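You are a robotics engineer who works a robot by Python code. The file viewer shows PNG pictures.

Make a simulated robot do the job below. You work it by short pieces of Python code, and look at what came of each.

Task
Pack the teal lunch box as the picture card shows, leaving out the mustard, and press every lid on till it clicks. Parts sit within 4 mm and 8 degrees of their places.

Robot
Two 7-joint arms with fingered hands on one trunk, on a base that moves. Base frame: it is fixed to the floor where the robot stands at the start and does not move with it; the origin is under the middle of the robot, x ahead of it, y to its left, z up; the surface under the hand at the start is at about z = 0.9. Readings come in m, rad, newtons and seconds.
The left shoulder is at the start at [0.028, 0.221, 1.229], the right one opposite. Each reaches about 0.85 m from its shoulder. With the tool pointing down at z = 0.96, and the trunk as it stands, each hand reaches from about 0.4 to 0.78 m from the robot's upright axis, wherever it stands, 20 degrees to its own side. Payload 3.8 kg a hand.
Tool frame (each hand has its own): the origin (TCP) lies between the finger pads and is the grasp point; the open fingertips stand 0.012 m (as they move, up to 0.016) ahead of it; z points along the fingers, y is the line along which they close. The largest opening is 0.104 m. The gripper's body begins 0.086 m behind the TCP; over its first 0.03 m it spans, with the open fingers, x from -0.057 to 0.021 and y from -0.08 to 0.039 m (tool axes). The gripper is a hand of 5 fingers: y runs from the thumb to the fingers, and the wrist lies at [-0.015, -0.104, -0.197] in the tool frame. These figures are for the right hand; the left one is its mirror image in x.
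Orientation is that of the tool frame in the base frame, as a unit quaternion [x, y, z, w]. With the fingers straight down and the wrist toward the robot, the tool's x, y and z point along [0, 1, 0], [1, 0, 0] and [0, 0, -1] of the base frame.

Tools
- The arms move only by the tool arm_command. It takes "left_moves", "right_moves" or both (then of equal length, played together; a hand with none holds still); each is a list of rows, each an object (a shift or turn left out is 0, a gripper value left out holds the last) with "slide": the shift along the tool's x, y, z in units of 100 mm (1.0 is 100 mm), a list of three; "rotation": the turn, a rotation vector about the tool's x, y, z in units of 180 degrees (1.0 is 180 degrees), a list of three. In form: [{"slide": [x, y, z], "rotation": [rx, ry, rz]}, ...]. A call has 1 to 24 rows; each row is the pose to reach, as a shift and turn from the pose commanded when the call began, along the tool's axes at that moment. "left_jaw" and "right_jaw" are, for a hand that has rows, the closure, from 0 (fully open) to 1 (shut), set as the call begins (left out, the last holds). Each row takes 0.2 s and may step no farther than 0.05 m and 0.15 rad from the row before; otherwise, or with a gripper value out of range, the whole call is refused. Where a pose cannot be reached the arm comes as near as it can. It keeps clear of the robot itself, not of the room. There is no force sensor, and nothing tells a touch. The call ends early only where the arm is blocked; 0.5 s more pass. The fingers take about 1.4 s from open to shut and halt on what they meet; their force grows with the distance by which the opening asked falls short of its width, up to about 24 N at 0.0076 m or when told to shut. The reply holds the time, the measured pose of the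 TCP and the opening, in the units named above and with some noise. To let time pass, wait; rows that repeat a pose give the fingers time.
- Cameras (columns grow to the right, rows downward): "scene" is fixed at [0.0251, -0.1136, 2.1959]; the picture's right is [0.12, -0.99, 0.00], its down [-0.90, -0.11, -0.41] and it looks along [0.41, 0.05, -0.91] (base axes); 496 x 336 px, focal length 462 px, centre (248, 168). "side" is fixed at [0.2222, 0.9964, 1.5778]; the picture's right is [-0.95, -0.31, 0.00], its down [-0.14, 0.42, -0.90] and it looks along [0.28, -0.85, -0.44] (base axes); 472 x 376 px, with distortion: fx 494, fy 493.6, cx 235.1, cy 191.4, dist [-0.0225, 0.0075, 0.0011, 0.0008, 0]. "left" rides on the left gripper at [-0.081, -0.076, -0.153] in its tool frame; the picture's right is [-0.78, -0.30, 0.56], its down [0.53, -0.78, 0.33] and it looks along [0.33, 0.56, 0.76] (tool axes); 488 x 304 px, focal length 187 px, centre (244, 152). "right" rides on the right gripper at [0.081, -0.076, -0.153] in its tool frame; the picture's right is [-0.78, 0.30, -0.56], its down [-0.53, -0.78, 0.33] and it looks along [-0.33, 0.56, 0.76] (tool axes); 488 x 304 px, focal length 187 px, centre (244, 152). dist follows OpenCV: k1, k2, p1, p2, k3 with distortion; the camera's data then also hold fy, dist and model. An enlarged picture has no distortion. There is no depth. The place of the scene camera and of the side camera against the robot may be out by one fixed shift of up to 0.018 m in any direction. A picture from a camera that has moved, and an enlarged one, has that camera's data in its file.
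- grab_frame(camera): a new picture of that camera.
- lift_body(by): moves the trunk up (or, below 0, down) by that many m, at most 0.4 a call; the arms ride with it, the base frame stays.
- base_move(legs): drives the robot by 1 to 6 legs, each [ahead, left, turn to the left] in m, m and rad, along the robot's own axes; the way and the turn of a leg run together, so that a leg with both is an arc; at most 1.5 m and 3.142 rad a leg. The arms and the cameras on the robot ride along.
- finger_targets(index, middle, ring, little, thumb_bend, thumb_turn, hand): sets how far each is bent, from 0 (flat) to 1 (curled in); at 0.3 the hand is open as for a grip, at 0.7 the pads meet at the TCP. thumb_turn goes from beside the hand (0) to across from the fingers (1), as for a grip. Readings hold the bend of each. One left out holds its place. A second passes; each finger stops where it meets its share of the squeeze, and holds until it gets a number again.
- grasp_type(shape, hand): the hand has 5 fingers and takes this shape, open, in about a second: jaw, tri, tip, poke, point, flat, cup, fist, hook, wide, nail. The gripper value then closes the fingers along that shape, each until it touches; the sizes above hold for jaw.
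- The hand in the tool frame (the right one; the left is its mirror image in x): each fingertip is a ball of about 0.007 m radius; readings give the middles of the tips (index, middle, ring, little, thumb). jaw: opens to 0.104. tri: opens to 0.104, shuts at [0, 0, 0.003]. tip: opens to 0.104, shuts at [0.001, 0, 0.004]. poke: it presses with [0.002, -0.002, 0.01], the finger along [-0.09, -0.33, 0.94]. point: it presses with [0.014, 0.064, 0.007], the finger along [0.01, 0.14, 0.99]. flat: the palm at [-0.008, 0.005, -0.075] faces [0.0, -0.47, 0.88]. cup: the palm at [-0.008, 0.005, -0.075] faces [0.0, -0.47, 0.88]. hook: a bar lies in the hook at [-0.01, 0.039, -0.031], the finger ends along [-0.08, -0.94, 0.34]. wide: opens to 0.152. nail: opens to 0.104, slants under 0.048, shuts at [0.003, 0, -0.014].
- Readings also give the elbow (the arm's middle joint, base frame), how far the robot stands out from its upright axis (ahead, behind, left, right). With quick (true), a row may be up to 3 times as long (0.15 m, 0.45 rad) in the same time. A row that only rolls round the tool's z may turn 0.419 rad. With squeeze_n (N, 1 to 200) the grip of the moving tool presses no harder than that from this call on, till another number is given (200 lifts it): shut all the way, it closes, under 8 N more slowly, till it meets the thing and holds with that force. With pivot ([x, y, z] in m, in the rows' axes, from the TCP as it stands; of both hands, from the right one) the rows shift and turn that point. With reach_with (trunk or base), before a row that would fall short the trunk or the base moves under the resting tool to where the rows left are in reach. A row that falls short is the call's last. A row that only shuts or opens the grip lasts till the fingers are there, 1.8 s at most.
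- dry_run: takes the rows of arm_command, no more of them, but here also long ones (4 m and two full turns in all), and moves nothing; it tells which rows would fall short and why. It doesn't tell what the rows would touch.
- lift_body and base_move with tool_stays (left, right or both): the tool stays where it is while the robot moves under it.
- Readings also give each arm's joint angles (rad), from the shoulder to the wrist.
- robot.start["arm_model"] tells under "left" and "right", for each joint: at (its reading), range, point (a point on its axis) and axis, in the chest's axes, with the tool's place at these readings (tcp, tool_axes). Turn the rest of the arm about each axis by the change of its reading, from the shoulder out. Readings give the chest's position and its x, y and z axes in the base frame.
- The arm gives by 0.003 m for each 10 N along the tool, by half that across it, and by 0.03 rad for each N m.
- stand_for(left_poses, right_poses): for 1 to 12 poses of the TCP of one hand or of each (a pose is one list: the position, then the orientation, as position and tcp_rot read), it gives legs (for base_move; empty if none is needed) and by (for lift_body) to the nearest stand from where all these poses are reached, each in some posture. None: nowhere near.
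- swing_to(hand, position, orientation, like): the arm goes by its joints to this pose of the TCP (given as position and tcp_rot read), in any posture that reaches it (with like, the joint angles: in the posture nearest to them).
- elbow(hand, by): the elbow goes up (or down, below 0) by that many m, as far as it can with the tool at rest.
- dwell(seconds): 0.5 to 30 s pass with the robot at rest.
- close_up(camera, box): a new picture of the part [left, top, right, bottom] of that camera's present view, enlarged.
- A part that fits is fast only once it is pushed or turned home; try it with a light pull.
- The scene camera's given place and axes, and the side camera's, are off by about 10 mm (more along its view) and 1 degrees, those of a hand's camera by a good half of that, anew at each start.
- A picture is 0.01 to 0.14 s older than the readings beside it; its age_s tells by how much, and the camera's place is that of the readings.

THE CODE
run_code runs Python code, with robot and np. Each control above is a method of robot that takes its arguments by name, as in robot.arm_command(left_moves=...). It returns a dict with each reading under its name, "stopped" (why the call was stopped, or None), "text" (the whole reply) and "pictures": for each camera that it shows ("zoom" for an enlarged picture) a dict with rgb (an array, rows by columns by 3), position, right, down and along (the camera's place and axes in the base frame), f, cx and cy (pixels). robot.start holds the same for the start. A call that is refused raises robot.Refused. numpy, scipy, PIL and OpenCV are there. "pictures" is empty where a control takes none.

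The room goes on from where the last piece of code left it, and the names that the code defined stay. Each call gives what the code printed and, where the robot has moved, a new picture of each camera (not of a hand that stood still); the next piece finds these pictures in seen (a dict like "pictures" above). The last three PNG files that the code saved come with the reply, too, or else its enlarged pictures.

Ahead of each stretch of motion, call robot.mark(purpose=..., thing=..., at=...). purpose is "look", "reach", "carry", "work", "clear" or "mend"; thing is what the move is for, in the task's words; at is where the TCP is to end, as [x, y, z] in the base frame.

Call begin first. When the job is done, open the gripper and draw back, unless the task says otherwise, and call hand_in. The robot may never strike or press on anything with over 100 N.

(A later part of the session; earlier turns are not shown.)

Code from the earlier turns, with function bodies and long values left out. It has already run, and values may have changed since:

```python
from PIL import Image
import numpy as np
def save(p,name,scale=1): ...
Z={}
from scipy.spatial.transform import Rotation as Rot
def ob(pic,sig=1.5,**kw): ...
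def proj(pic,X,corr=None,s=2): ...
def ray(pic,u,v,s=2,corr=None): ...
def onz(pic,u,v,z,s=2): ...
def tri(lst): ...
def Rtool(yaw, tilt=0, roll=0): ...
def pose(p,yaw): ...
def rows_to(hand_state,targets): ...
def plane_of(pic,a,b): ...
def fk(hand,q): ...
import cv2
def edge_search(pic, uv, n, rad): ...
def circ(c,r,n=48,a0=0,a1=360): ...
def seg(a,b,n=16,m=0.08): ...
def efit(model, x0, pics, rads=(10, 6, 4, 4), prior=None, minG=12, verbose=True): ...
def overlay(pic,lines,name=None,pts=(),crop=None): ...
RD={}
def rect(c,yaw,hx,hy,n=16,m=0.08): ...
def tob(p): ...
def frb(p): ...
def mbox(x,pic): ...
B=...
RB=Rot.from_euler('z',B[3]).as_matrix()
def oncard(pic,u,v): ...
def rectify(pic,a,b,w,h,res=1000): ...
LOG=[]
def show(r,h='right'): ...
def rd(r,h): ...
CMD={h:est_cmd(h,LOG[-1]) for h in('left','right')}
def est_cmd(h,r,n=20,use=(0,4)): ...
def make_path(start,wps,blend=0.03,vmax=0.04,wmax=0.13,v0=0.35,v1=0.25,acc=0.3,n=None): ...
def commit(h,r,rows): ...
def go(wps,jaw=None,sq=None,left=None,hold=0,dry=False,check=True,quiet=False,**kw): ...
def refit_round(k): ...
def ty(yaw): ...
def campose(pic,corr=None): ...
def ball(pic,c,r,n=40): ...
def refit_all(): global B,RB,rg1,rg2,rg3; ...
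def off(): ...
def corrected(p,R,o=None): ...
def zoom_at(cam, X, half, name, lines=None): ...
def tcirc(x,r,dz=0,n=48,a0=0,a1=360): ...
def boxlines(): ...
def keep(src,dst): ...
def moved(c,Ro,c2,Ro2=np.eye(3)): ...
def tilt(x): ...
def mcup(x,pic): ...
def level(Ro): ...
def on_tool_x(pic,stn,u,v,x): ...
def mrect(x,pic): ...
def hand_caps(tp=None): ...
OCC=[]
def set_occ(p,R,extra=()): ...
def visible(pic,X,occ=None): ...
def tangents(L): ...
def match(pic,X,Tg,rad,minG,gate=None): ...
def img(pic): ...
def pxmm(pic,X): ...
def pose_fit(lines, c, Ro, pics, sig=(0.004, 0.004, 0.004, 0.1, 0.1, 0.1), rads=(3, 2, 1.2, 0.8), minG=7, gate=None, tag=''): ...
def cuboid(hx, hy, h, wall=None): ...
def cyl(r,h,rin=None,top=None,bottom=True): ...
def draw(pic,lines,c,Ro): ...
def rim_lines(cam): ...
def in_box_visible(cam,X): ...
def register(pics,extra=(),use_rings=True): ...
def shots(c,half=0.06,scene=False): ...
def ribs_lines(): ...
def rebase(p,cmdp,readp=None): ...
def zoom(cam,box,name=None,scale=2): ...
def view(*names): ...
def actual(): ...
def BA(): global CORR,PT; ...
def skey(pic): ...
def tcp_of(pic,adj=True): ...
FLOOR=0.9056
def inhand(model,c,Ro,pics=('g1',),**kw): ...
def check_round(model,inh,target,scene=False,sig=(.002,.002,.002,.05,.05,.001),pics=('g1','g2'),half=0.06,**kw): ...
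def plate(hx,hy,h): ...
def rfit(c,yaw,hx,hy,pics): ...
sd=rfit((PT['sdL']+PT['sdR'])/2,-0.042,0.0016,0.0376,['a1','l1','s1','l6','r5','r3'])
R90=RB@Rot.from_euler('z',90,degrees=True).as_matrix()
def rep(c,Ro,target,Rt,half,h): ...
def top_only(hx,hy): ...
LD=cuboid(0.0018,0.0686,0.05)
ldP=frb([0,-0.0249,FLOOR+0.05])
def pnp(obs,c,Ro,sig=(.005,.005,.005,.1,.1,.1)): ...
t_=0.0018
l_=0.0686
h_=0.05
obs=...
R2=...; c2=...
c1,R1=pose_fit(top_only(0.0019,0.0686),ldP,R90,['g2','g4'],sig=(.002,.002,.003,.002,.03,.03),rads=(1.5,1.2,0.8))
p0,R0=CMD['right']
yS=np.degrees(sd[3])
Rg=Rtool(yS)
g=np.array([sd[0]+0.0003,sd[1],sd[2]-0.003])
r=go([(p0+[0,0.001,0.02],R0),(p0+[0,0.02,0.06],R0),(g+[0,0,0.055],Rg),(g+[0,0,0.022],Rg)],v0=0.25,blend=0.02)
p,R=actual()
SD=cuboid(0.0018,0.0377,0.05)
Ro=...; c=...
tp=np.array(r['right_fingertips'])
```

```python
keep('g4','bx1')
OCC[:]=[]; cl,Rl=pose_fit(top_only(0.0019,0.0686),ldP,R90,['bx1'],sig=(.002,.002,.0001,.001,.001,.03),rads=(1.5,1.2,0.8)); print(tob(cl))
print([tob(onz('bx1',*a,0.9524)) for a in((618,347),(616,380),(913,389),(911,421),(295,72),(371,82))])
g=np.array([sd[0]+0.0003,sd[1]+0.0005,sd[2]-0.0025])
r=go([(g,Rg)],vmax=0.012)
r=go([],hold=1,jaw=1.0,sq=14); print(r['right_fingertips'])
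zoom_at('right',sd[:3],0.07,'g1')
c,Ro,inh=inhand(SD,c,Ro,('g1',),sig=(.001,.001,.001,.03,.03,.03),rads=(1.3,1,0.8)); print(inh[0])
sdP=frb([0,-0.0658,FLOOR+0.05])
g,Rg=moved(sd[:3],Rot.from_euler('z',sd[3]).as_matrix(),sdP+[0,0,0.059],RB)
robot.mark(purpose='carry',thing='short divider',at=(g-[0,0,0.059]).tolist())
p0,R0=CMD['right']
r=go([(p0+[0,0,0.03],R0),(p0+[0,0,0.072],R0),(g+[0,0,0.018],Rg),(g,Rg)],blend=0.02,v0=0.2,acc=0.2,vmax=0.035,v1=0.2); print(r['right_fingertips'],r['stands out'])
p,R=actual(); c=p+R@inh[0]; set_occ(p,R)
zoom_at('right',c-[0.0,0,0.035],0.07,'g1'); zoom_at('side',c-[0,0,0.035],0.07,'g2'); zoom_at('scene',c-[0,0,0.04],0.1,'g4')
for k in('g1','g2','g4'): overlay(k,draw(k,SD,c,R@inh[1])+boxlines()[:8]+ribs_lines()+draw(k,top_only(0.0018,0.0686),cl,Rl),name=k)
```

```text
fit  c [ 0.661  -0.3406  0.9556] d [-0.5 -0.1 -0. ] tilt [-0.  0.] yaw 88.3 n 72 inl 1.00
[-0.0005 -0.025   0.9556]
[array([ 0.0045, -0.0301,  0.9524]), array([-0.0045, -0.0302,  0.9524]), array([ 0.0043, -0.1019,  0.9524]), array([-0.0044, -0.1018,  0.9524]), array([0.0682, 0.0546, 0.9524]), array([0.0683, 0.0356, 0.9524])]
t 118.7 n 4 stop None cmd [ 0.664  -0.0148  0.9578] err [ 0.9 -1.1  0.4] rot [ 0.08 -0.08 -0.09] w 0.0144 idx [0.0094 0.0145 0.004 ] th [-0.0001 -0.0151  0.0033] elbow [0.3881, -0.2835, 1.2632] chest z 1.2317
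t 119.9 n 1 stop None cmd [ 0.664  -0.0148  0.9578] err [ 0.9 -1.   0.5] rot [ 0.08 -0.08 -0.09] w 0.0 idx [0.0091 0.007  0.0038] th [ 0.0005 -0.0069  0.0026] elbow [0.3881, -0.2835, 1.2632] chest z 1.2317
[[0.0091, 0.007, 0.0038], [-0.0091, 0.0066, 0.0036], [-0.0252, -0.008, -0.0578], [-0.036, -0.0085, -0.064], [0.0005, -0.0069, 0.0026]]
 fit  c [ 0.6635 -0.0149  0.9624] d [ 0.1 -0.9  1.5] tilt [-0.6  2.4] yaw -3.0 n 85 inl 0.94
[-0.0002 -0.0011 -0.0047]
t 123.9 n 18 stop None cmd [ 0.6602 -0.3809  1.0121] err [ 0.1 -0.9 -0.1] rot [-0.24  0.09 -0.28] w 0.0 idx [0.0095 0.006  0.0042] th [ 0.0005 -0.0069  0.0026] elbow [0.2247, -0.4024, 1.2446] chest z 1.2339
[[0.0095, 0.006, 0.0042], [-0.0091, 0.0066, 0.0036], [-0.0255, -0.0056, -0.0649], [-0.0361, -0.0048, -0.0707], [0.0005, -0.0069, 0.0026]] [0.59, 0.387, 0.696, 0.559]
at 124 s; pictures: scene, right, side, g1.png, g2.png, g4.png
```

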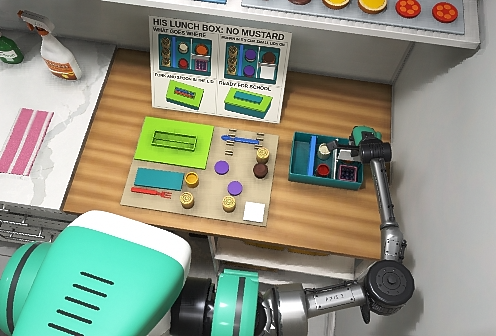

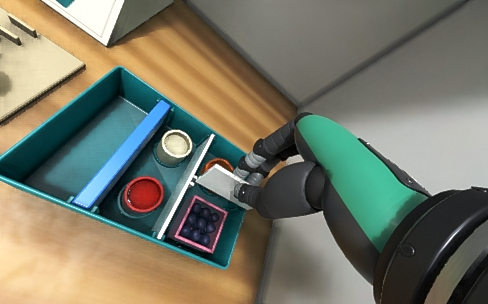

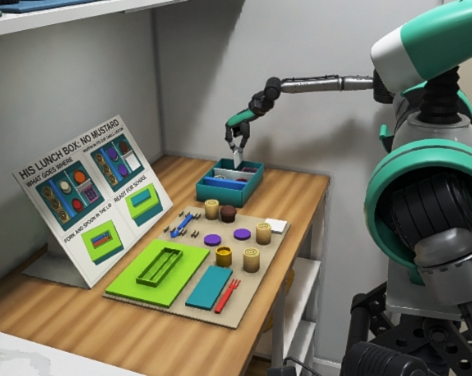

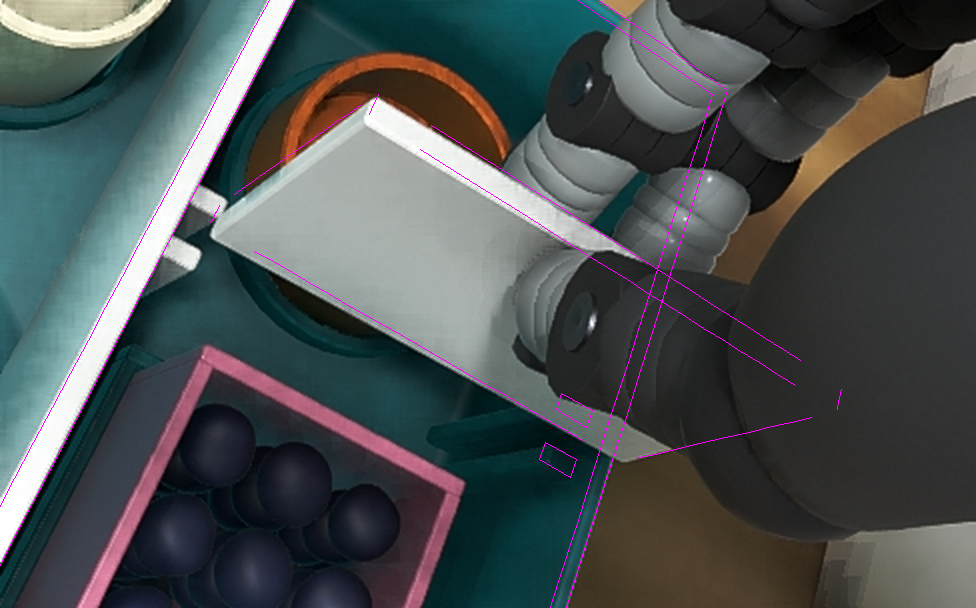

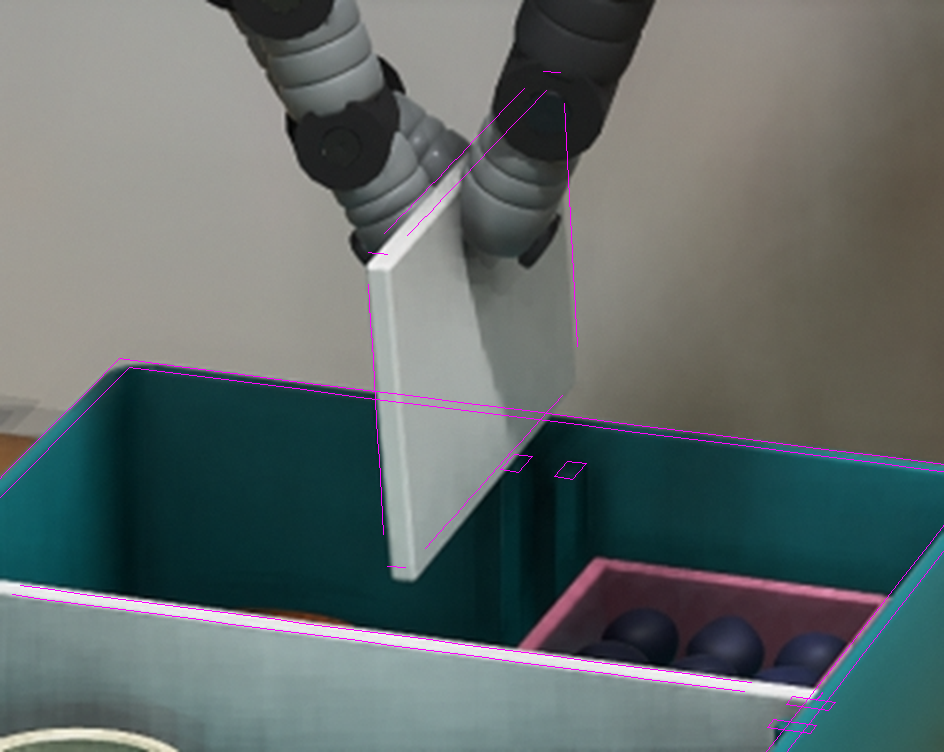

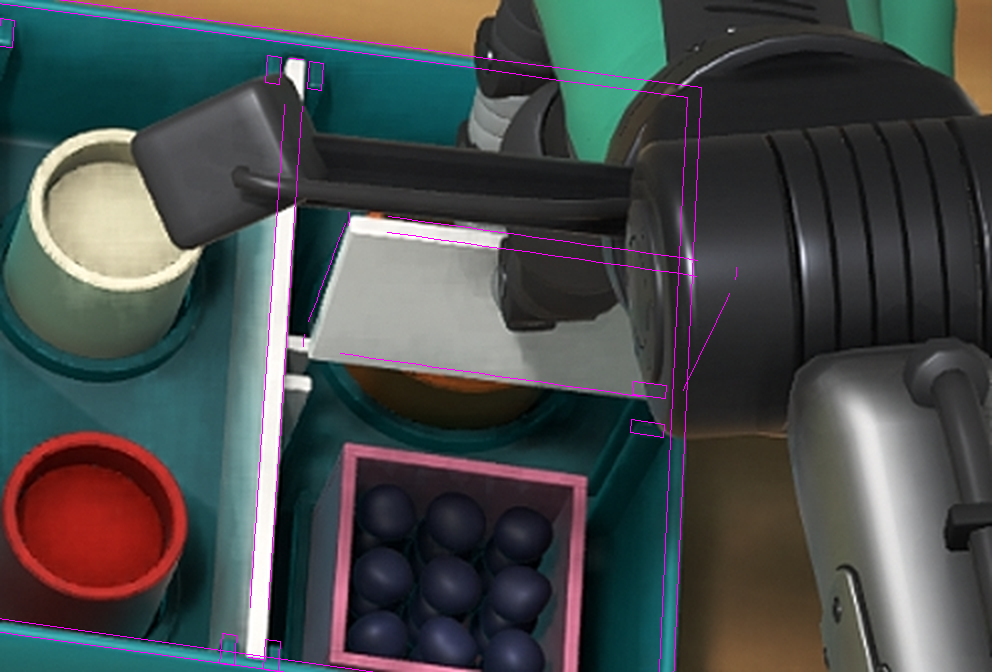

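```python
ls=0.0377
obs=[('g2',(t_,ls,0),(367,268)),('g2',(-t_,ls,0),(387,270)),('g2',(t_,ls,-h_),(391,579)),('g2',(-t_,ls,-h_),(414,581)),('g2',(-t_,-ls,-h_),(576,390)),('g4',(-t_,ls,0),(348,230)),('g4',(-t_,ls,-h_),(308,358)),('g1',(-t_,ls,0),(364,121)),('g1',(t_,ls,0),(376,96)),('g1',(-t_,ls,-h_),(209,236)),('g1',(-t_,-ls,-h_),(622,463))]
c1,R1=pnp(obs,c,R@inh[1]); rep(c1,R1,sdP,RB,ls,h_)
for pics in(('g1',),('g2','g4'),('g1','g2','g4')):
    c2,R2=pose_fit(SD,c1,R1,list(pics),sig=(.001,.001,.001,.02,.02,.02),rads=(1.0,0.8,0.8),tag=str(pics)); rep(c2,R2,sdP,RB,ls,h_)
cl2,_=pose_fit(top_only(0.0019,0.0686),cl,Rl,['g1'],sig=(.0001,.002,.0001,.001,.001,.001),rads=(1.5,1.2,0.8)); print('hand cam sees ribs',[tob(onz('g1',*a,0.9524)) for a in((211,200),(185,253))])
```

```text
pnp [ 0.6605 -0.3818  1.0141] tilt [-1.3  3.7] yaw -2.1 res [-1.6  0.1  0.5 -0.2  0.2  1.   0.1  0.7  0.5 -2.5  1.3  0.7 -1.2 -0.6  0.8  0.3 -0.   0.8 -0.3 -0.4 -1.4 -0.7]
  bottom end 1 [-2.6 -1.6 57.7]
  bottom end -1 [-2.4 -1.6 59.5]
 fit ('g1',) c [ 0.6604 -0.3815  1.0142] d [-0.1  0.3  0.1] tilt [-1.8  3.7] yaw -2.0 n 89 inl 0.96
  bottom end 1 [-2.8 -1.8 57.5]
  bottom end -1 [-2.4 -1.8 60. ]
 fit ('g2', 'g4') c [ 0.6604 -0.3815  1.0145] d [-0.2  0.2  0.4] tilt [-1.9  3.7] yaw -2.0 n 183 inl 0.98
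  bottom end 1 [-2.9 -2.  57.7]
  bottom end -1 [-2.5 -1.9 60.4]
 fit ('g1', 'g2', 'g4') c [ 0.6603 -0.3814  1.0145] d [-0.2  0.3  0.5] tilt [-1.9  3.7] yaw -2.0 n 274 inl 0.97
  bottom end 1 [-2.9 -1.9 57.7]
  bottom end -1 [-2.6 -1.8 60.4]
 fit  c [ 0.661  -0.3403  0.9556] d [0.  0.3 0. ] tilt [-0. -0.] yaw 88.3 n 34 inl 1.00
hand cam sees ribs [array([ 0.0046, -0.0302,  0.9524]), array([-0.0045, -0.0304,  0.9524])]
at 124 s; pictures: none, as the robot has not moved
```

```python
sdP=frb([0,-0.0659,FLOOR+0.05])
g,Rg=moved(c2,R2,sdP+[0,0,0.0495],RB)
r=go([(g+[0,0,0.006],Rg),(g,Rg)],vmax=0.005,wmax=0.04,blend=0.001,v0=0.6); print(r['right_fingertips'],r['stands out'])
c=sdP+[0,0,0.0495]; p,R=actual(); set_occ(p,R)
zoom_at('right',c-[0.0,0,0.035],0.07,'g1'); zoom_at('side',c-[0,0,0.035],0.07,'g2'); zoom_at('scene',c-[0,0,0.04],0.1,'g4')
for pics in(('g1',),('g2','g4'),('g1','g2','g4')):
    c2,R2=pose_fit(SD,c,RB,list(pics),sig=(.001,.001,.001,.02,.02,.02),rads=(1.4,1.0,0.8),tag=str(pics)); rep(c2,R2,sdP,RB,ls,h_)
overlay('g1',draw('g1',SD,c2,R2)+ribs_lines(),name='g1')
```

```text
t 125.2 n 5 stop None cmd [ 0.6599 -0.3808  1.0027] err [ 0.6 -0.4  0.4] rot [-0.12 -0.32 -0.18] w 0.0 idx [0.0095 0.006  0.0042] th [ 0.0005 -0.0069  0.0026] elbow [0.2164, -0.4015, 1.24] chest z 1.2339
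[[0.0095, 0.006, 0.0042], [-0.0091, 0.0066, 0.0036], [-0.0255, -0.0056, -0.0649], [-0.0361, -0.0048, -0.0707], [0.0005, -0.0069, 0.0026]] [0.589, 0.387, 0.696, 0.561]
 fit ('g1',) c [ 0.66   -0.3811  1.0054] d [0.2 0.4 0.3] tilt [0. 0.] yaw -2.1 n 86 inl 0.95
  bottom end 1 [ 0.1  0.4 49.8]
  bottom end -1 [ 0.2  0.4 49.8]
 fit ('g2', 'g4') c [ 0.6612 -0.3808  1.0055] d [1.3 0.6 0.4] tilt [ 1.2 -0.1] yaw -0.9 n 150 inl 0.96
  bottom end 1 [ 0.5  1.7 50.7]
  bottom end -1 [ 2.1  1.7 49.1]
 fit ('g1', 'g2', 'g4') c [ 0.6601 -0.381   1.006 ] d [0.2 0.5 0.9] tilt [ 0.2 -0.9] yaw -1.9 n 200 inl 0.72
  bottom end 1 [ 0.8  0.6 50.6]
  bottom end -1 [ 1.1  0.6 50.3]
at 125 s; pictures: scene, right, side, g1.png
```

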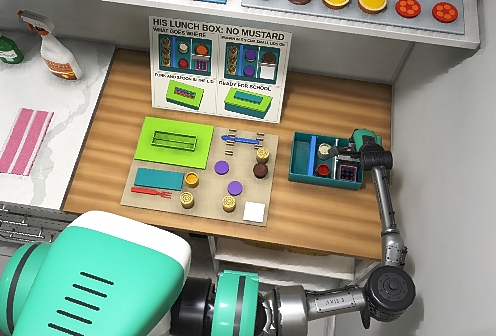

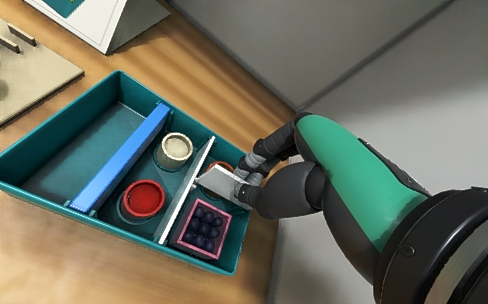

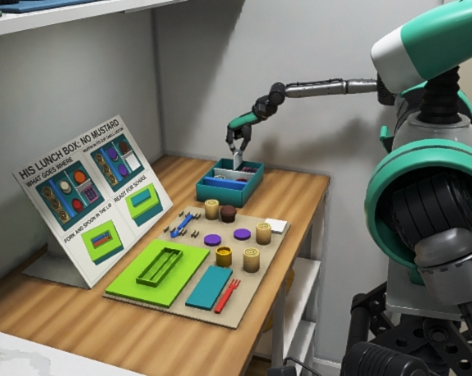

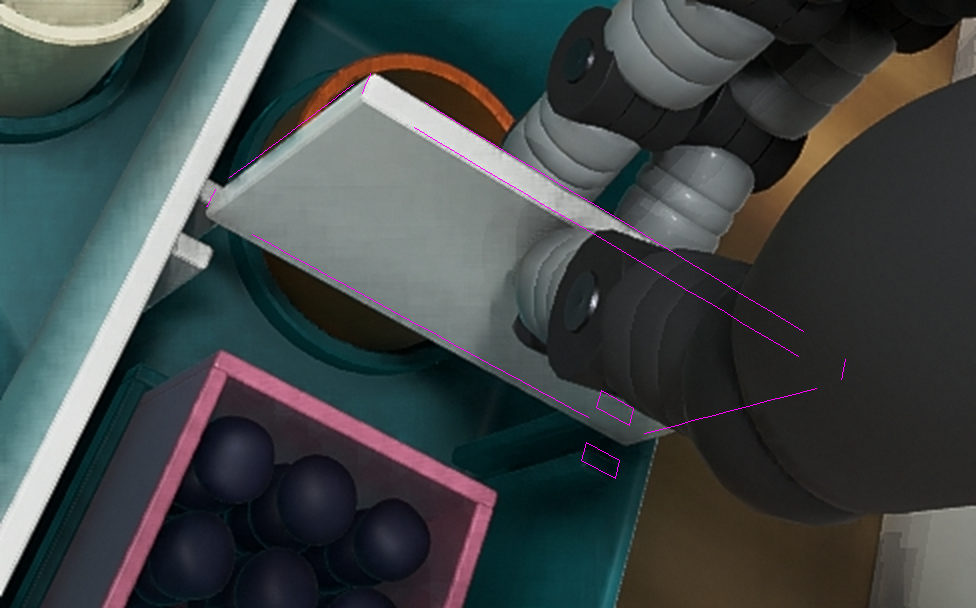

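```python
c2,R2=pose_fit(SD,c,RB,['g1'],sig=(.001,.001,.001,.02,.02,.02),rads=(1.4,1.0,0.8))
print('hand cam sees ribs',[tob(onz('g1',*a,0.9524)) for a in((192,250),)])
c3,R3=pose_fit(SD,c2,R2,['g2','g4'],sig=(.001,.001,.001,.002,.002,.002),rads=(1.2,1.0,0.8)); rep(c3,R3,sdP,RB,ls,h_)
for k in('g2','g4'): overlay(k,draw(k,SD,c2,R2)+ribs_lines(),name=k)
```

```text
fit  c [ 0.66   -0.3811  1.0054] d [0.2 0.4 0.3] tilt [0. 0.] yaw -2.1 n 86 inl 0.95
hand cam sees ribs [array([-0.0057, -0.029 ,  0.9524])]
 fit  c [ 0.6604 -0.3802  1.0064] d [0.3 1.  1. ] tilt [ 0.4 -0.3] yaw -1.9 n 156 inl 0.83
  bottom end 1 [ 0.5  1.7 51. ]
  bottom end -1 [ 0.8  1.7 50.5]
at 125 s; pictures: g2.png, g4.png
```

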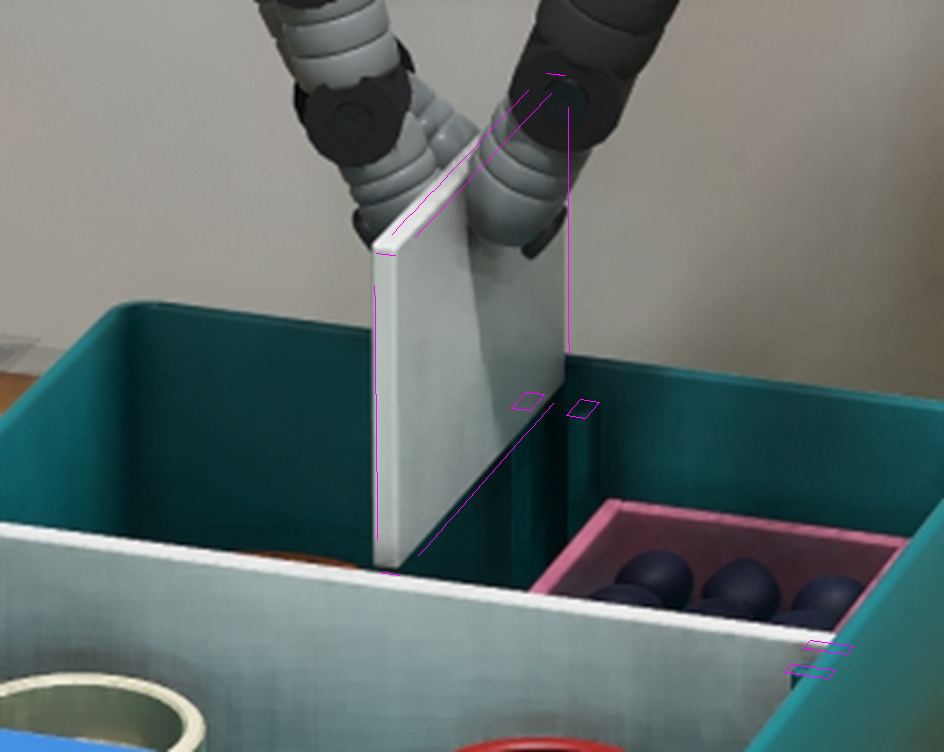

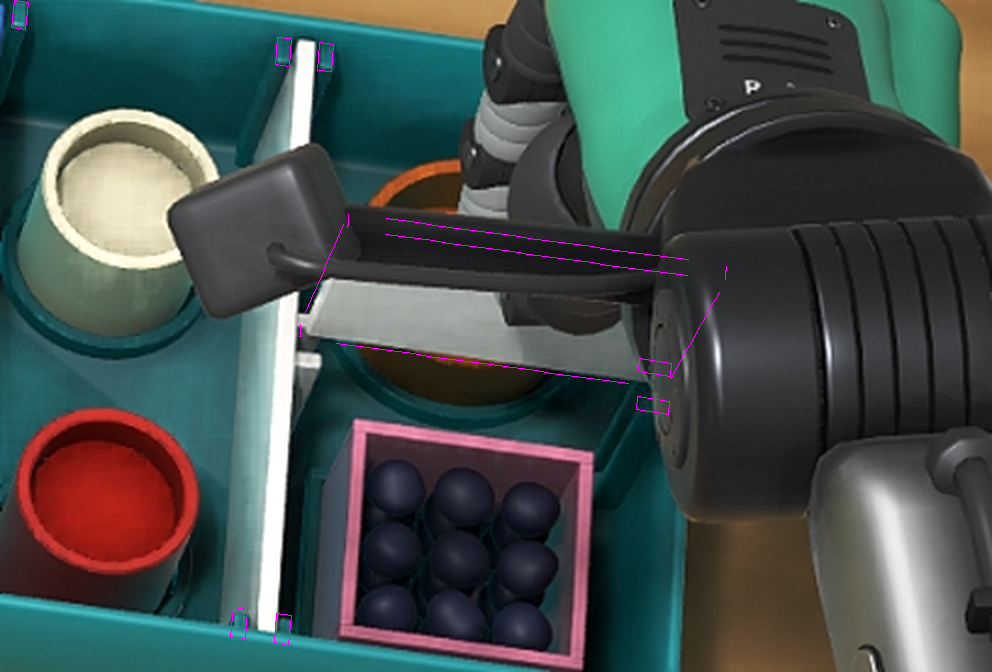

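```python
p0,R0=CMD['right']; g=p0+[-0.0006,-0.0003,-0.0105]
r=go([(g+[0,0,0.009],R0),(g,R0)],vmax=0.0035,blend=0.0005,v0=1,v1=0.8); print(r['right_fingertips'])
c=sdP+[0,0,0.040]; p,R=actual(); set_occ(p,R)
zoom_at('right',c-[0.0,0,0.03],0.07,'g1'); zoom_at('side',c-[0,0,0.03],0.07,'g2')
for pics in(('g1',),):
    c2,R2=pose_fit(SD,c,RB,list(pics),sig=(.001,.001,.001,.02,.02,.02),rads=(1.4,1.0,0.8),tag=str(pics)); rep(c2,R2,sdP,RB,ls,h_)
overlay('g2',draw('g2',SD,c2,R2),name='g2'); view('g1')
```

```text
t 126.2 n 4 stop None cmd [ 0.6593 -0.3811  0.9922] err [-0.4 -1.2  0.6] rot [-0.12 -0.16 -0.18] w 0.0 idx [0.0095 0.006  0.0042] th [ 0.0005 -0.0069  0.0026] elbow [0.2157, -0.4082, 1.2368] chest z 1.2339
[[0.0095, 0.006, 0.0042], [-0.0075, 0.0065, 0.0046], [-0.0255, -0.0056, -0.0649], [-0.0361, -0.0048, -0.0707], [0.0005, -0.0069, 0.0026]]
 fit ('g1',) c [ 0.6587 -0.3812  0.9957] d [-1.2  0.2  0.1] tilt [ 0.4 -0.1] yaw -2.1 n 85 inl 0.89
  bottom end 1 [-1.3  0.6 40.3]
  bottom end -1 [-1.1  0.6 39.8]
at 126 s; pictures: scene, right, side, g2.png, g1.png
```

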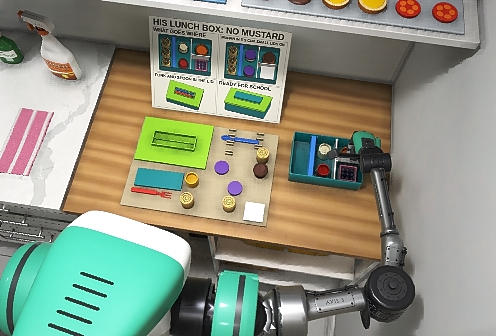

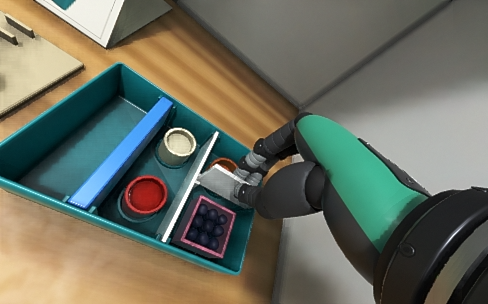

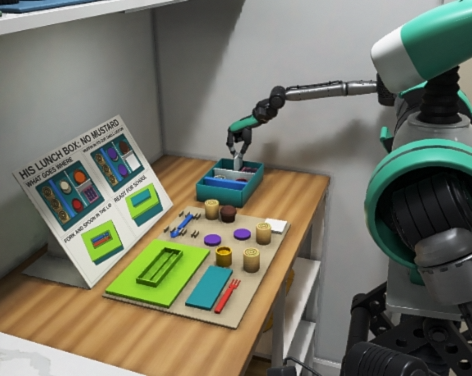

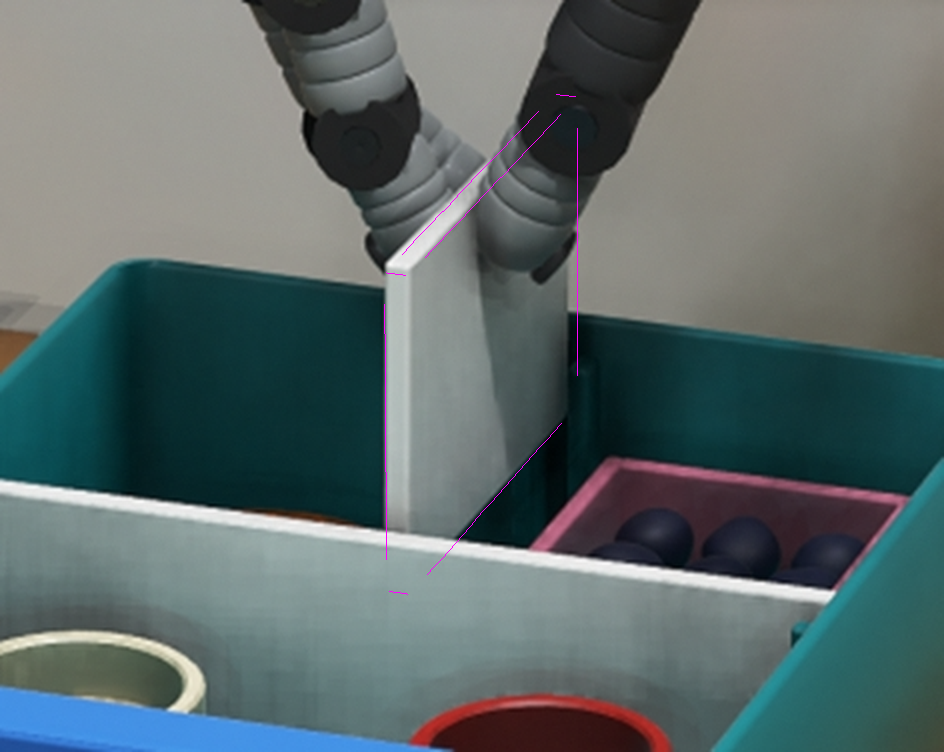

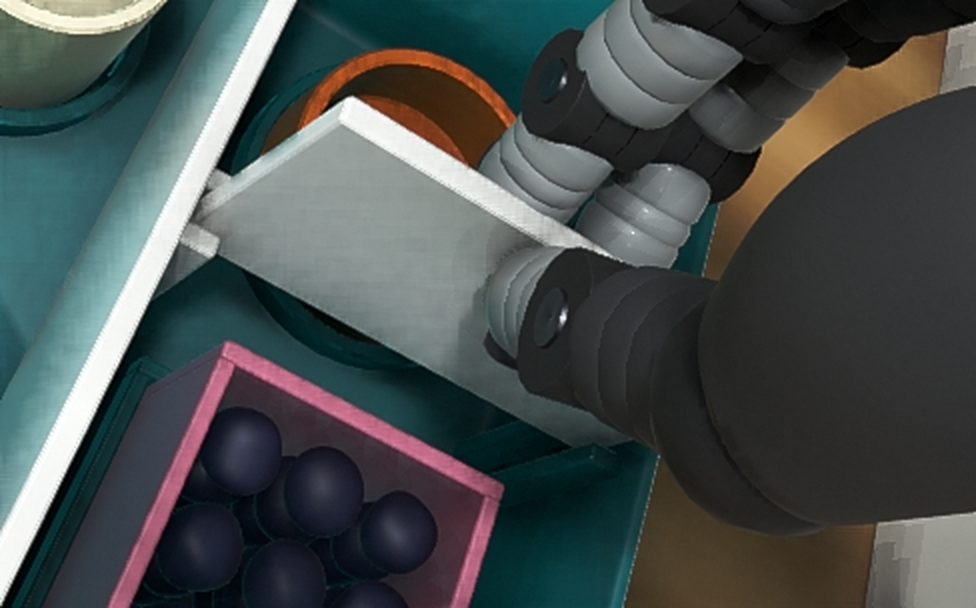

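```python
p0,R0=CMD['right']; g=p0+[0.0003,0,-0.0412]
r=go([(g,R0)],vmax=0.011,v1=0.2,acc=0.25); print(r['right_fingertips'])
robot.mark(purpose='clear',thing='short divider',at=(g+[0,0,0.05]).tolist())
r=go([],hold=1,jaw=0.89)
r=go([(g+[0,0,0.045],R0),(g+[-0.04,0.09,0.07],Rtool(12))],v0=0.25,v1=0.5)
r=robot.grasp_type(shape='tip',hand='right'); LOG.append(r)
def topview(pic,c,half=0.022,n=300):
    a=np.linspace(half,-half,n); gx,gy=np.meshgrid(a,a,indexing='ij'); X=np.array(c)+np.stack([gx,gy,0*gx],-1)@RB.T
    uv=proj(pic,X)/2-0.5; return cv2.remap(np.asarray(Z[pic]['rgb']).astype('uint8'),uv[...,0].astype('f4'),uv[...,1].astype('f4'),cv2.INTER_CUBIC)
card=np.array(Image.open('rc1.png').convert('RGB').crop((158-96,343-91,158+96,343+91)).resize((300,300)))
Image.fromarray(np.hstack([card,topview('a1',PT['rollA']),topview('r3',PT['rollB']),topview('r6',PT['rollC'])])).save('spir.png')
zoom_at('side',sdP,0.1,'g2'); overlay('g2',draw('g2',top_only(0.0019,0.0377),sdP,RB),name='g2')
```

```text
t 127.9 n 7 stop None cmd [ 0.6596 -0.3811  0.951 ] err [ 1.2 -0.5  2.7] rot [-0.05 -0.41 -0.02] w 0.0 idx [0.0095 0.006  0.0042] th [ 0.0005 -0.0069  0.0026] elbow [0.2232, -0.4037, 1.2293] chest z 1.2334
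[[0.0095, 0.006, 0.0042], [-0.0097, 0.0062, 0.0036], [-0.0255, -0.0056, -0.0649], [-0.0361, -0.0048, -0.0707], [0.0005, -0.0069, 0.0026]]
t 129.5 n 1 stop None cmd [ 0.6596 -0.3811  0.951 ] err [1.1 1.2 1.2] rot [-0.12 -0.17 -0.02] w 0.0135 idx [0.0088 0.013  0.0039] th [ 0.0005 -0.0142  0.0025] elbow [0.2254, -0.406, 1.2309] chest z 1.2334
t 131.4 n 6 stop None cmd [ 0.6196 -0.2911  1.021 ] err [0.9 0.3 2.4] rot [-0.14 -0.18  0.34] w 0.0121 idx [0.0088 0.013  0.0039] th [ 0.0008 -0.0136  0.0027] elbow [0.2019, -0.4094, 1.2384] chest z 1.2333
at 132 s; pictures: scene, right, side, spir.png, g2.png
```

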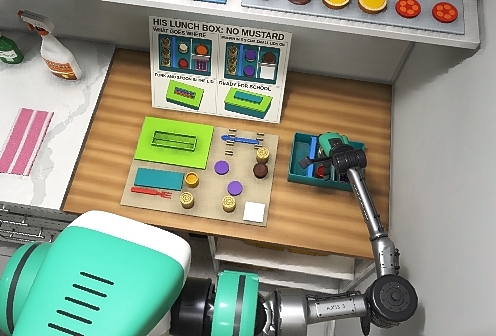

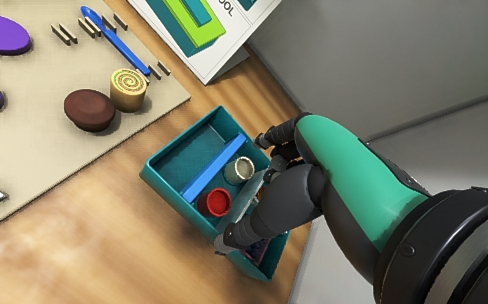

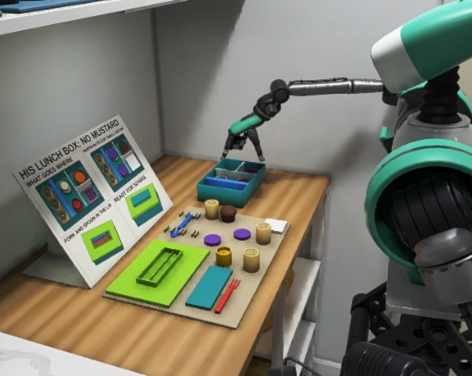

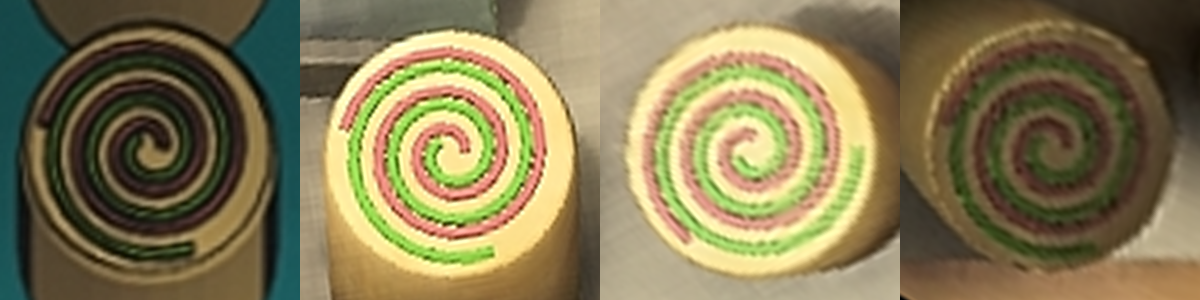

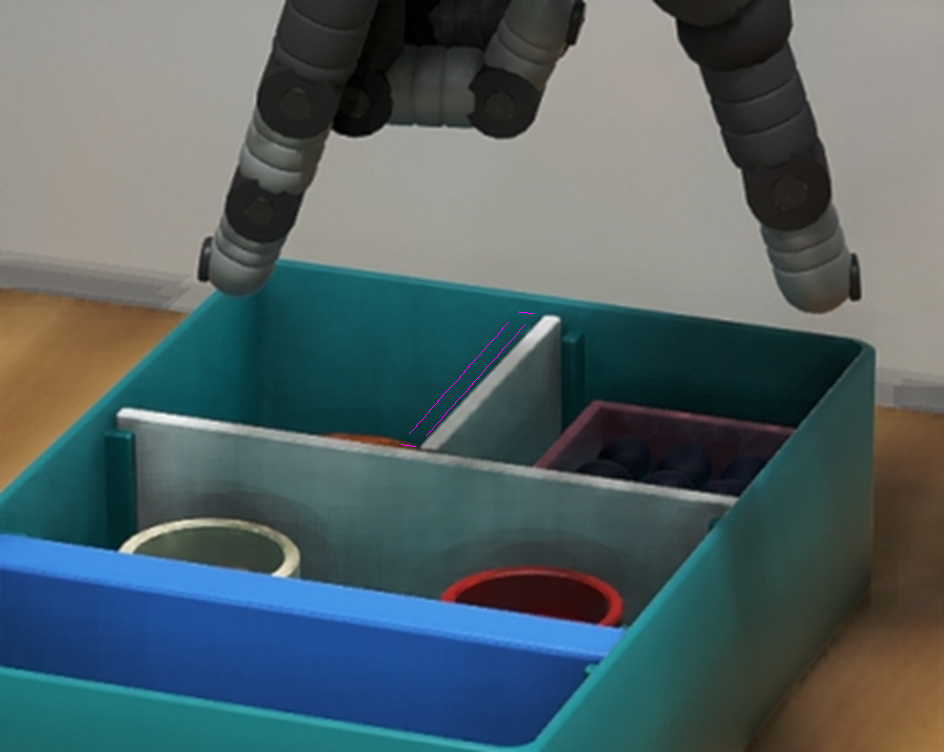

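```python
def box_sil(cam):
    L=rim_lines(cam); out=[cam[0]>B[4],cam[1]<-B[5],cam[0]<-B[4],cam[1]>B[5]]
    bot=rect([0,0,-0.0565],0,B[4],B[5],n=30,m=0.08); L+=[b for b,o in zip(bot,out) if o]
    for i,(sx,sy) in enumerate(((1,1),(1,-1),(-1,-1),(-1,1))):
        if out[i]!=out[i-1]: L.append(seg([sx*(B[4]-0.0012),sy*(B[5]-0.0012),0],[sx*(B[4]-0.0012),sy*(B[5]-0.0012),-0.056],16,0.12))
    return L
def rebox(pics,rads=(5,3,2,1.2,0.8),apply=True):
    global B,RB
    c,Ro=pose_fit(box_sil,B[:3],RB,pics,sig=(.01,.01,.0001,.0002,.0002,.1),rads=rads,tag='box')
    if apply: B=np.array([c[0],c[1],B[2],np.arctan2(Ro[1,0],Ro[0,0]),B[4],B[5]]); RB=Rot.from_euler('z',B[3]).as_matrix()
OCC[:]=[]; rebox(['a3','s4'],apply=False)
p,R=actual(); set_occ(p,R)
zoom('side',[185,145,275,215],'g5'); zoom('scene',[285,125,375,190],'g6'); zoom('right',[130,95,300,290],'g3')
rebox(['g5','g6']); print(B)
for k in('g5','g6','g3'): overlay(k,boxlines()[:8]+ribs_lines(),name=k)
```

```text
fit box c [ 0.6622 -0.3155  0.9592] d [-0.1  0.1  0.4] tilt [ 0.1 -0.1] yaw -2.1 n 410 inl 0.86
 fit box c [ 0.6576 -0.315   0.9592] d [-4.8  0.6  0.4] tilt [ 0.1 -0.1] yaw -3.4 n 381 inl 0.89
[ 0.6576 -0.315   0.9588 -0.0597  0.0726  0.1078]
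at 132 s; pictures: g5.png, g6.png, g3.png
```

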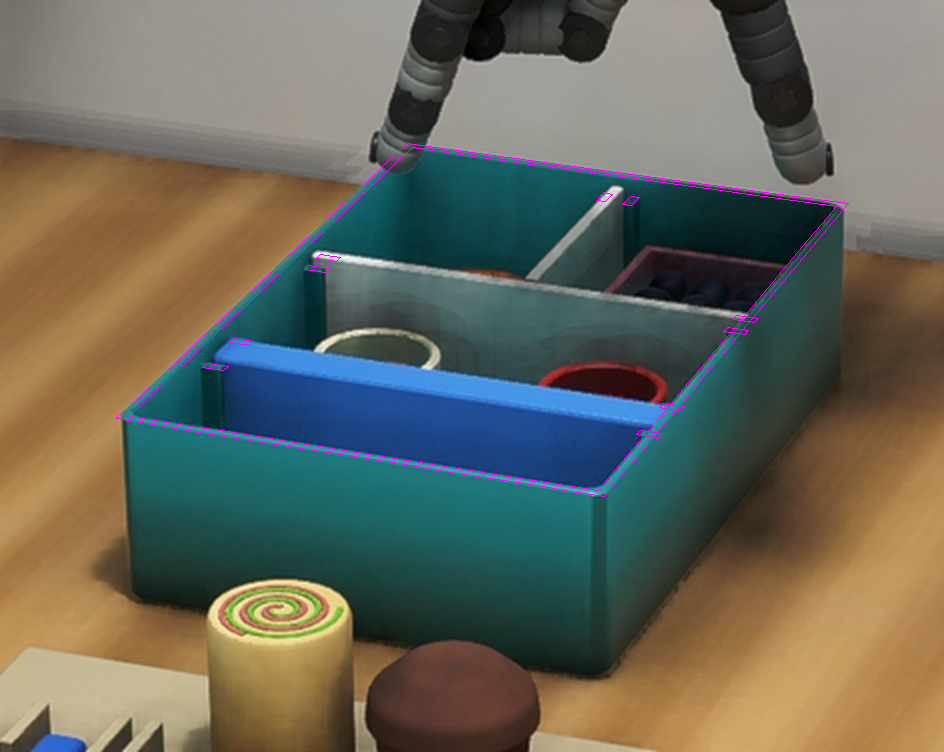

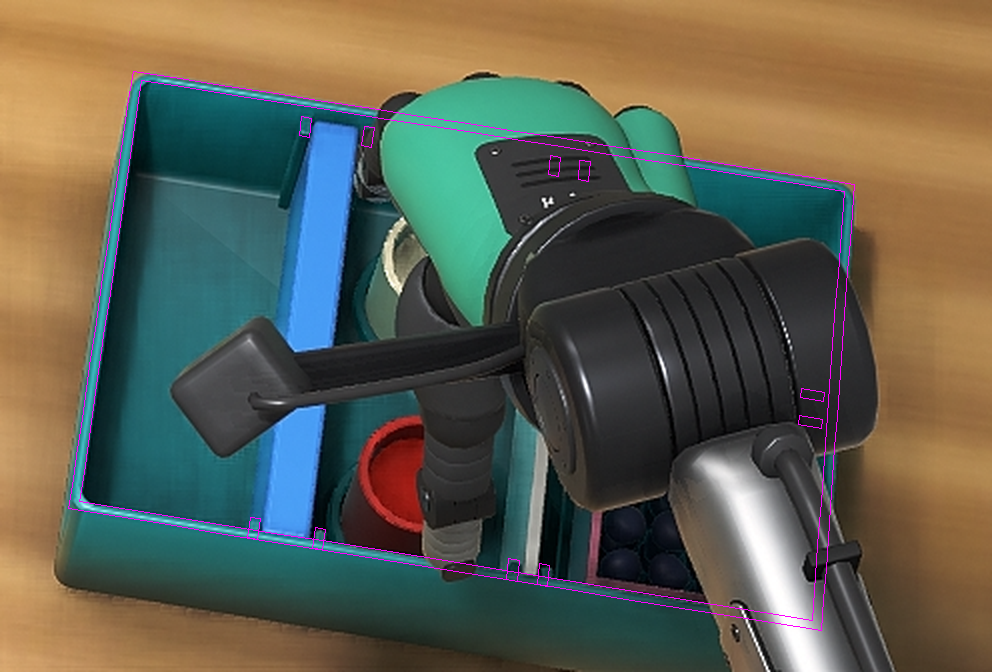

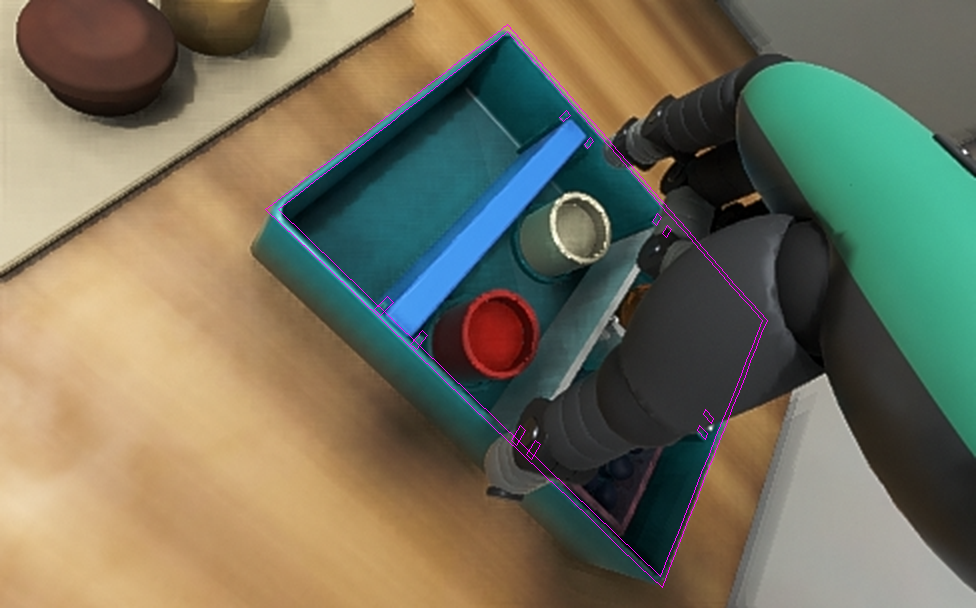

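```python
ROLL=cyl(0.0187,0.0455,top=0.0180)
def approach(c,Rg,thing,jaw,via=(),dz=0.028,model=None,Ro=np.eye(3),gz=None,half=0.07,v0=0.5,up=0.06):
    g=np.array([c[0],c[1],gz]); robot.mark(purpose='reach',thing=thing,at=g.tolist())
    r=go(list(via)+[(g+[0,0,up],Rg),(g+[0,0,dz],Rg)],jaw=jaw,v0=v0,blend=0.03)
    p,R=actual(); set_occ(p,R); zoom_at('right',c,half,'g1')
    c1,R1=pose_fit(model,c,Ro,['g1'],tag=thing,sig=(.003,.003,.0005,.003,.003,.001 if np.allclose(Ro,np.eye(3)) else .01))
    tp=np.array(r['right_fingertips']); overlay('g1',draw('g1',model,c1,R1)+[ball('g1',p+R@tp[0],0.0065),ball('g1',p+R@tp[4],0.0077)],name='g1')
    return c1,R1
yB=np.degrees(B[3]); rb=np.r_[RD['rollB'][:2],0.9558]; Rg=Rtool(66)
c,Ro=approach(rb,Rg,'sandwich roll',0.57,model=ROLL,gz=0.9548); print(LOG[-1]['right_joint angles'],LOG[-1]['stands out'])
zoom('scene',[285,125,375,190],'g6'); OCC[:]=[]
ct,Rt_=pose_fit(lambda cam: rect([0,0,0],0,0.0249,0.0249)+rect([0,0,0],0,0.0221,0.0221),frb([-0.0366,-0.0672,0.9427]),RB,['g6'],tag='tub',sig=(.003,.003,.0001,.001,.001,.05)); print(tob(ct)); view('g6')
```

```text
t 134.8 n 11 stop None cmd [ 0.487  -0.0382  0.9828] err [ 1.1 -1.7 -0.7] rot [ 0.11 -0.02 -0.13] w 0.0442 idx [-0.0001  0.0296  0.0039] th [ 0.     -0.0303  0.0037] elbow [0.2546, -0.3947, 1.2414] chest z 1.2361
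 fit sandwich roll c [ 0.4856 -0.0388  0.9567] d [-1.4 -0.6  0.9] tilt [-0.  -0.7] yaw 0.0 n 104 inl 0.95
[1.74, 1.283, -1.869, 2.264, 1.616, -0.768, -0.239] [0.436, 0.387, 0.696, 0.562]
 fit tub c [ 0.616  -0.3803  0.9427] d [-1.  -0.4 -0. ] tilt [0. 0.] yaw -3.3 n 128 inl 1.00
[-0.0376 -0.0676  0.9427]
at 135 s; pictures: scene, right, side, g1.png, g6.png
```

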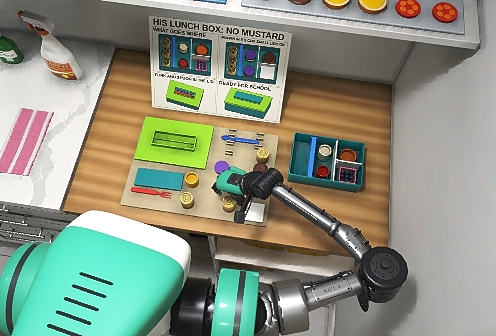

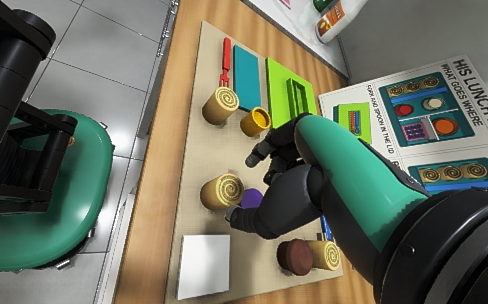

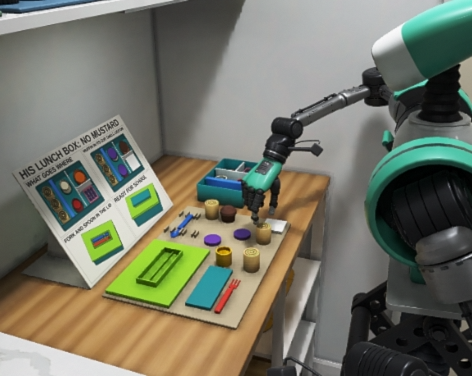

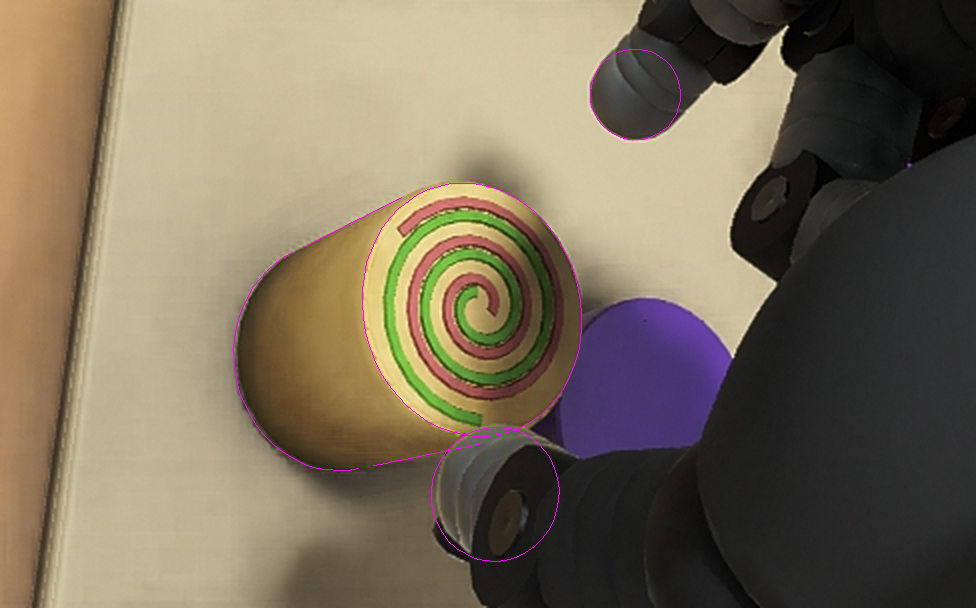

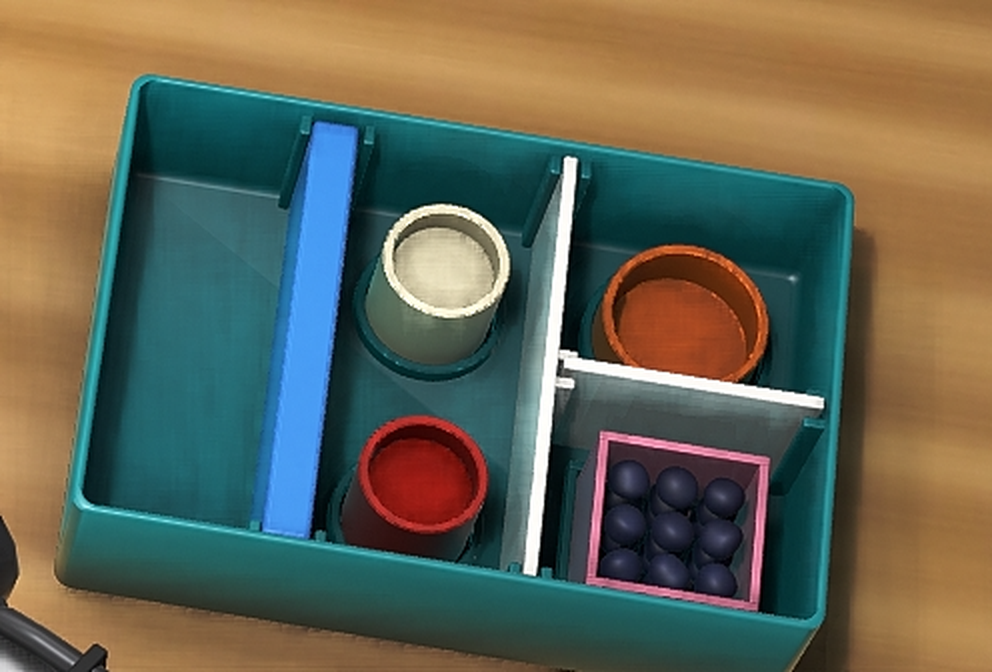

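```python
def pinch(g,Rg,model,c,Ro=np.eye(3),sq=8,half=0.06,sig=(.003,.003,.001,.03,.03,.001)):
    r=go([(g,Rg)],vmax=0.015); r=go([],hold=1,jaw=1.0,sq=sq)
    zoom_at('right',c,half,'g1'); c,Ro,inh=inhand(model,c,Ro,sig=sig); print('in hand',inh[0]); return c,Ro,inh
c,Ro,inh=pinch(np.array([0.4860,-0.0385,0.9548]),Rg,ROLL,c)
def roll_pose(s,th):
    Rt=RB@Rot.from_euler('y',-s*th,degrees=True).as_matrix(); edge=frb([s*(0.0438-0.0187),0.0782,FLOOR])
    return edge+Rt@np.array([s*0.0187,0,0.0455]),Rt
cT,Rt=roll_pose(1,11)
Rg=Rt@Rtool(0); g=cT-Rg@inh[0]
robot.mark(purpose='carry',thing='sandwich roll',at=g.tolist())
p0,R0=CMD['right']
r=go([(p0+[0,0,0.068],R0),(g+[-0.003,0,0.068],Rg),(g+[-0.001,0,0.012],Rg)],blend=0.02,v0=0.2,acc=0.2,vmax=0.035,v1=0.2)
c,Ro,inh=check_round(ROLL,inh,cT,pics=('g1',),sig=(.001,.001,.001,.03,.03,.001))
```

```text
t 136.1 n 5 stop None cmd [ 0.486  -0.0385  0.9548] err [-0.5 -0.5  0.1] rot [ 0.11 -0.02 -0.13] w 0.0442 idx [-0.0001  0.0296  0.0039] th [ 0.     -0.0303  0.0037] elbow [0.2566, -0.3874, 1.2292] chest z 1.2361
t 137.5 n 1 stop None cmd [ 0.486  -0.0385  0.9548] err [-0.4 -0.7  0.4] rot [ 0.11 -0.02 -0.13] w 0.0313 idx [0.0013 0.0245 0.0044] th [-0.0002 -0.024   0.0026] elbow [0.2587, -0.3933, 1.2314] chest z 1.2361
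 fit  c [ 0.4852 -0.0384  0.9564] d [-0.4  0.4 -0.2] tilt [-0.6 -0.5] yaw 0.0 n 78 inl 0.88
in hand [ 0.0009 -0.0004 -0.0015]
t 141.3 n 17 stop None cmd [ 0.6966 -0.2399  0.9644] err [ 1.4 -0.7 -0.1] rot [0.22 0.03 0.26] w 0.0328 idx [0.0006 0.0229 0.0044] th [-0.0002 -0.024   0.0026] elbow [0.272, -0.3858, 1.2323] chest z 1.236
 fit  c [ 0.6971 -0.2399  0.965 ] d [ 0.6 -0.8 -0.7] tilt [ -1.3 -10.6] yaw -69.6 n 80 inl 0.84
to target mm [ 0.1 -0.9 11.1] in hand [ 0.0001  0.0001 -0.0007]
at 141 s; pictures: scene, right, side, g1.png, g2.png
```

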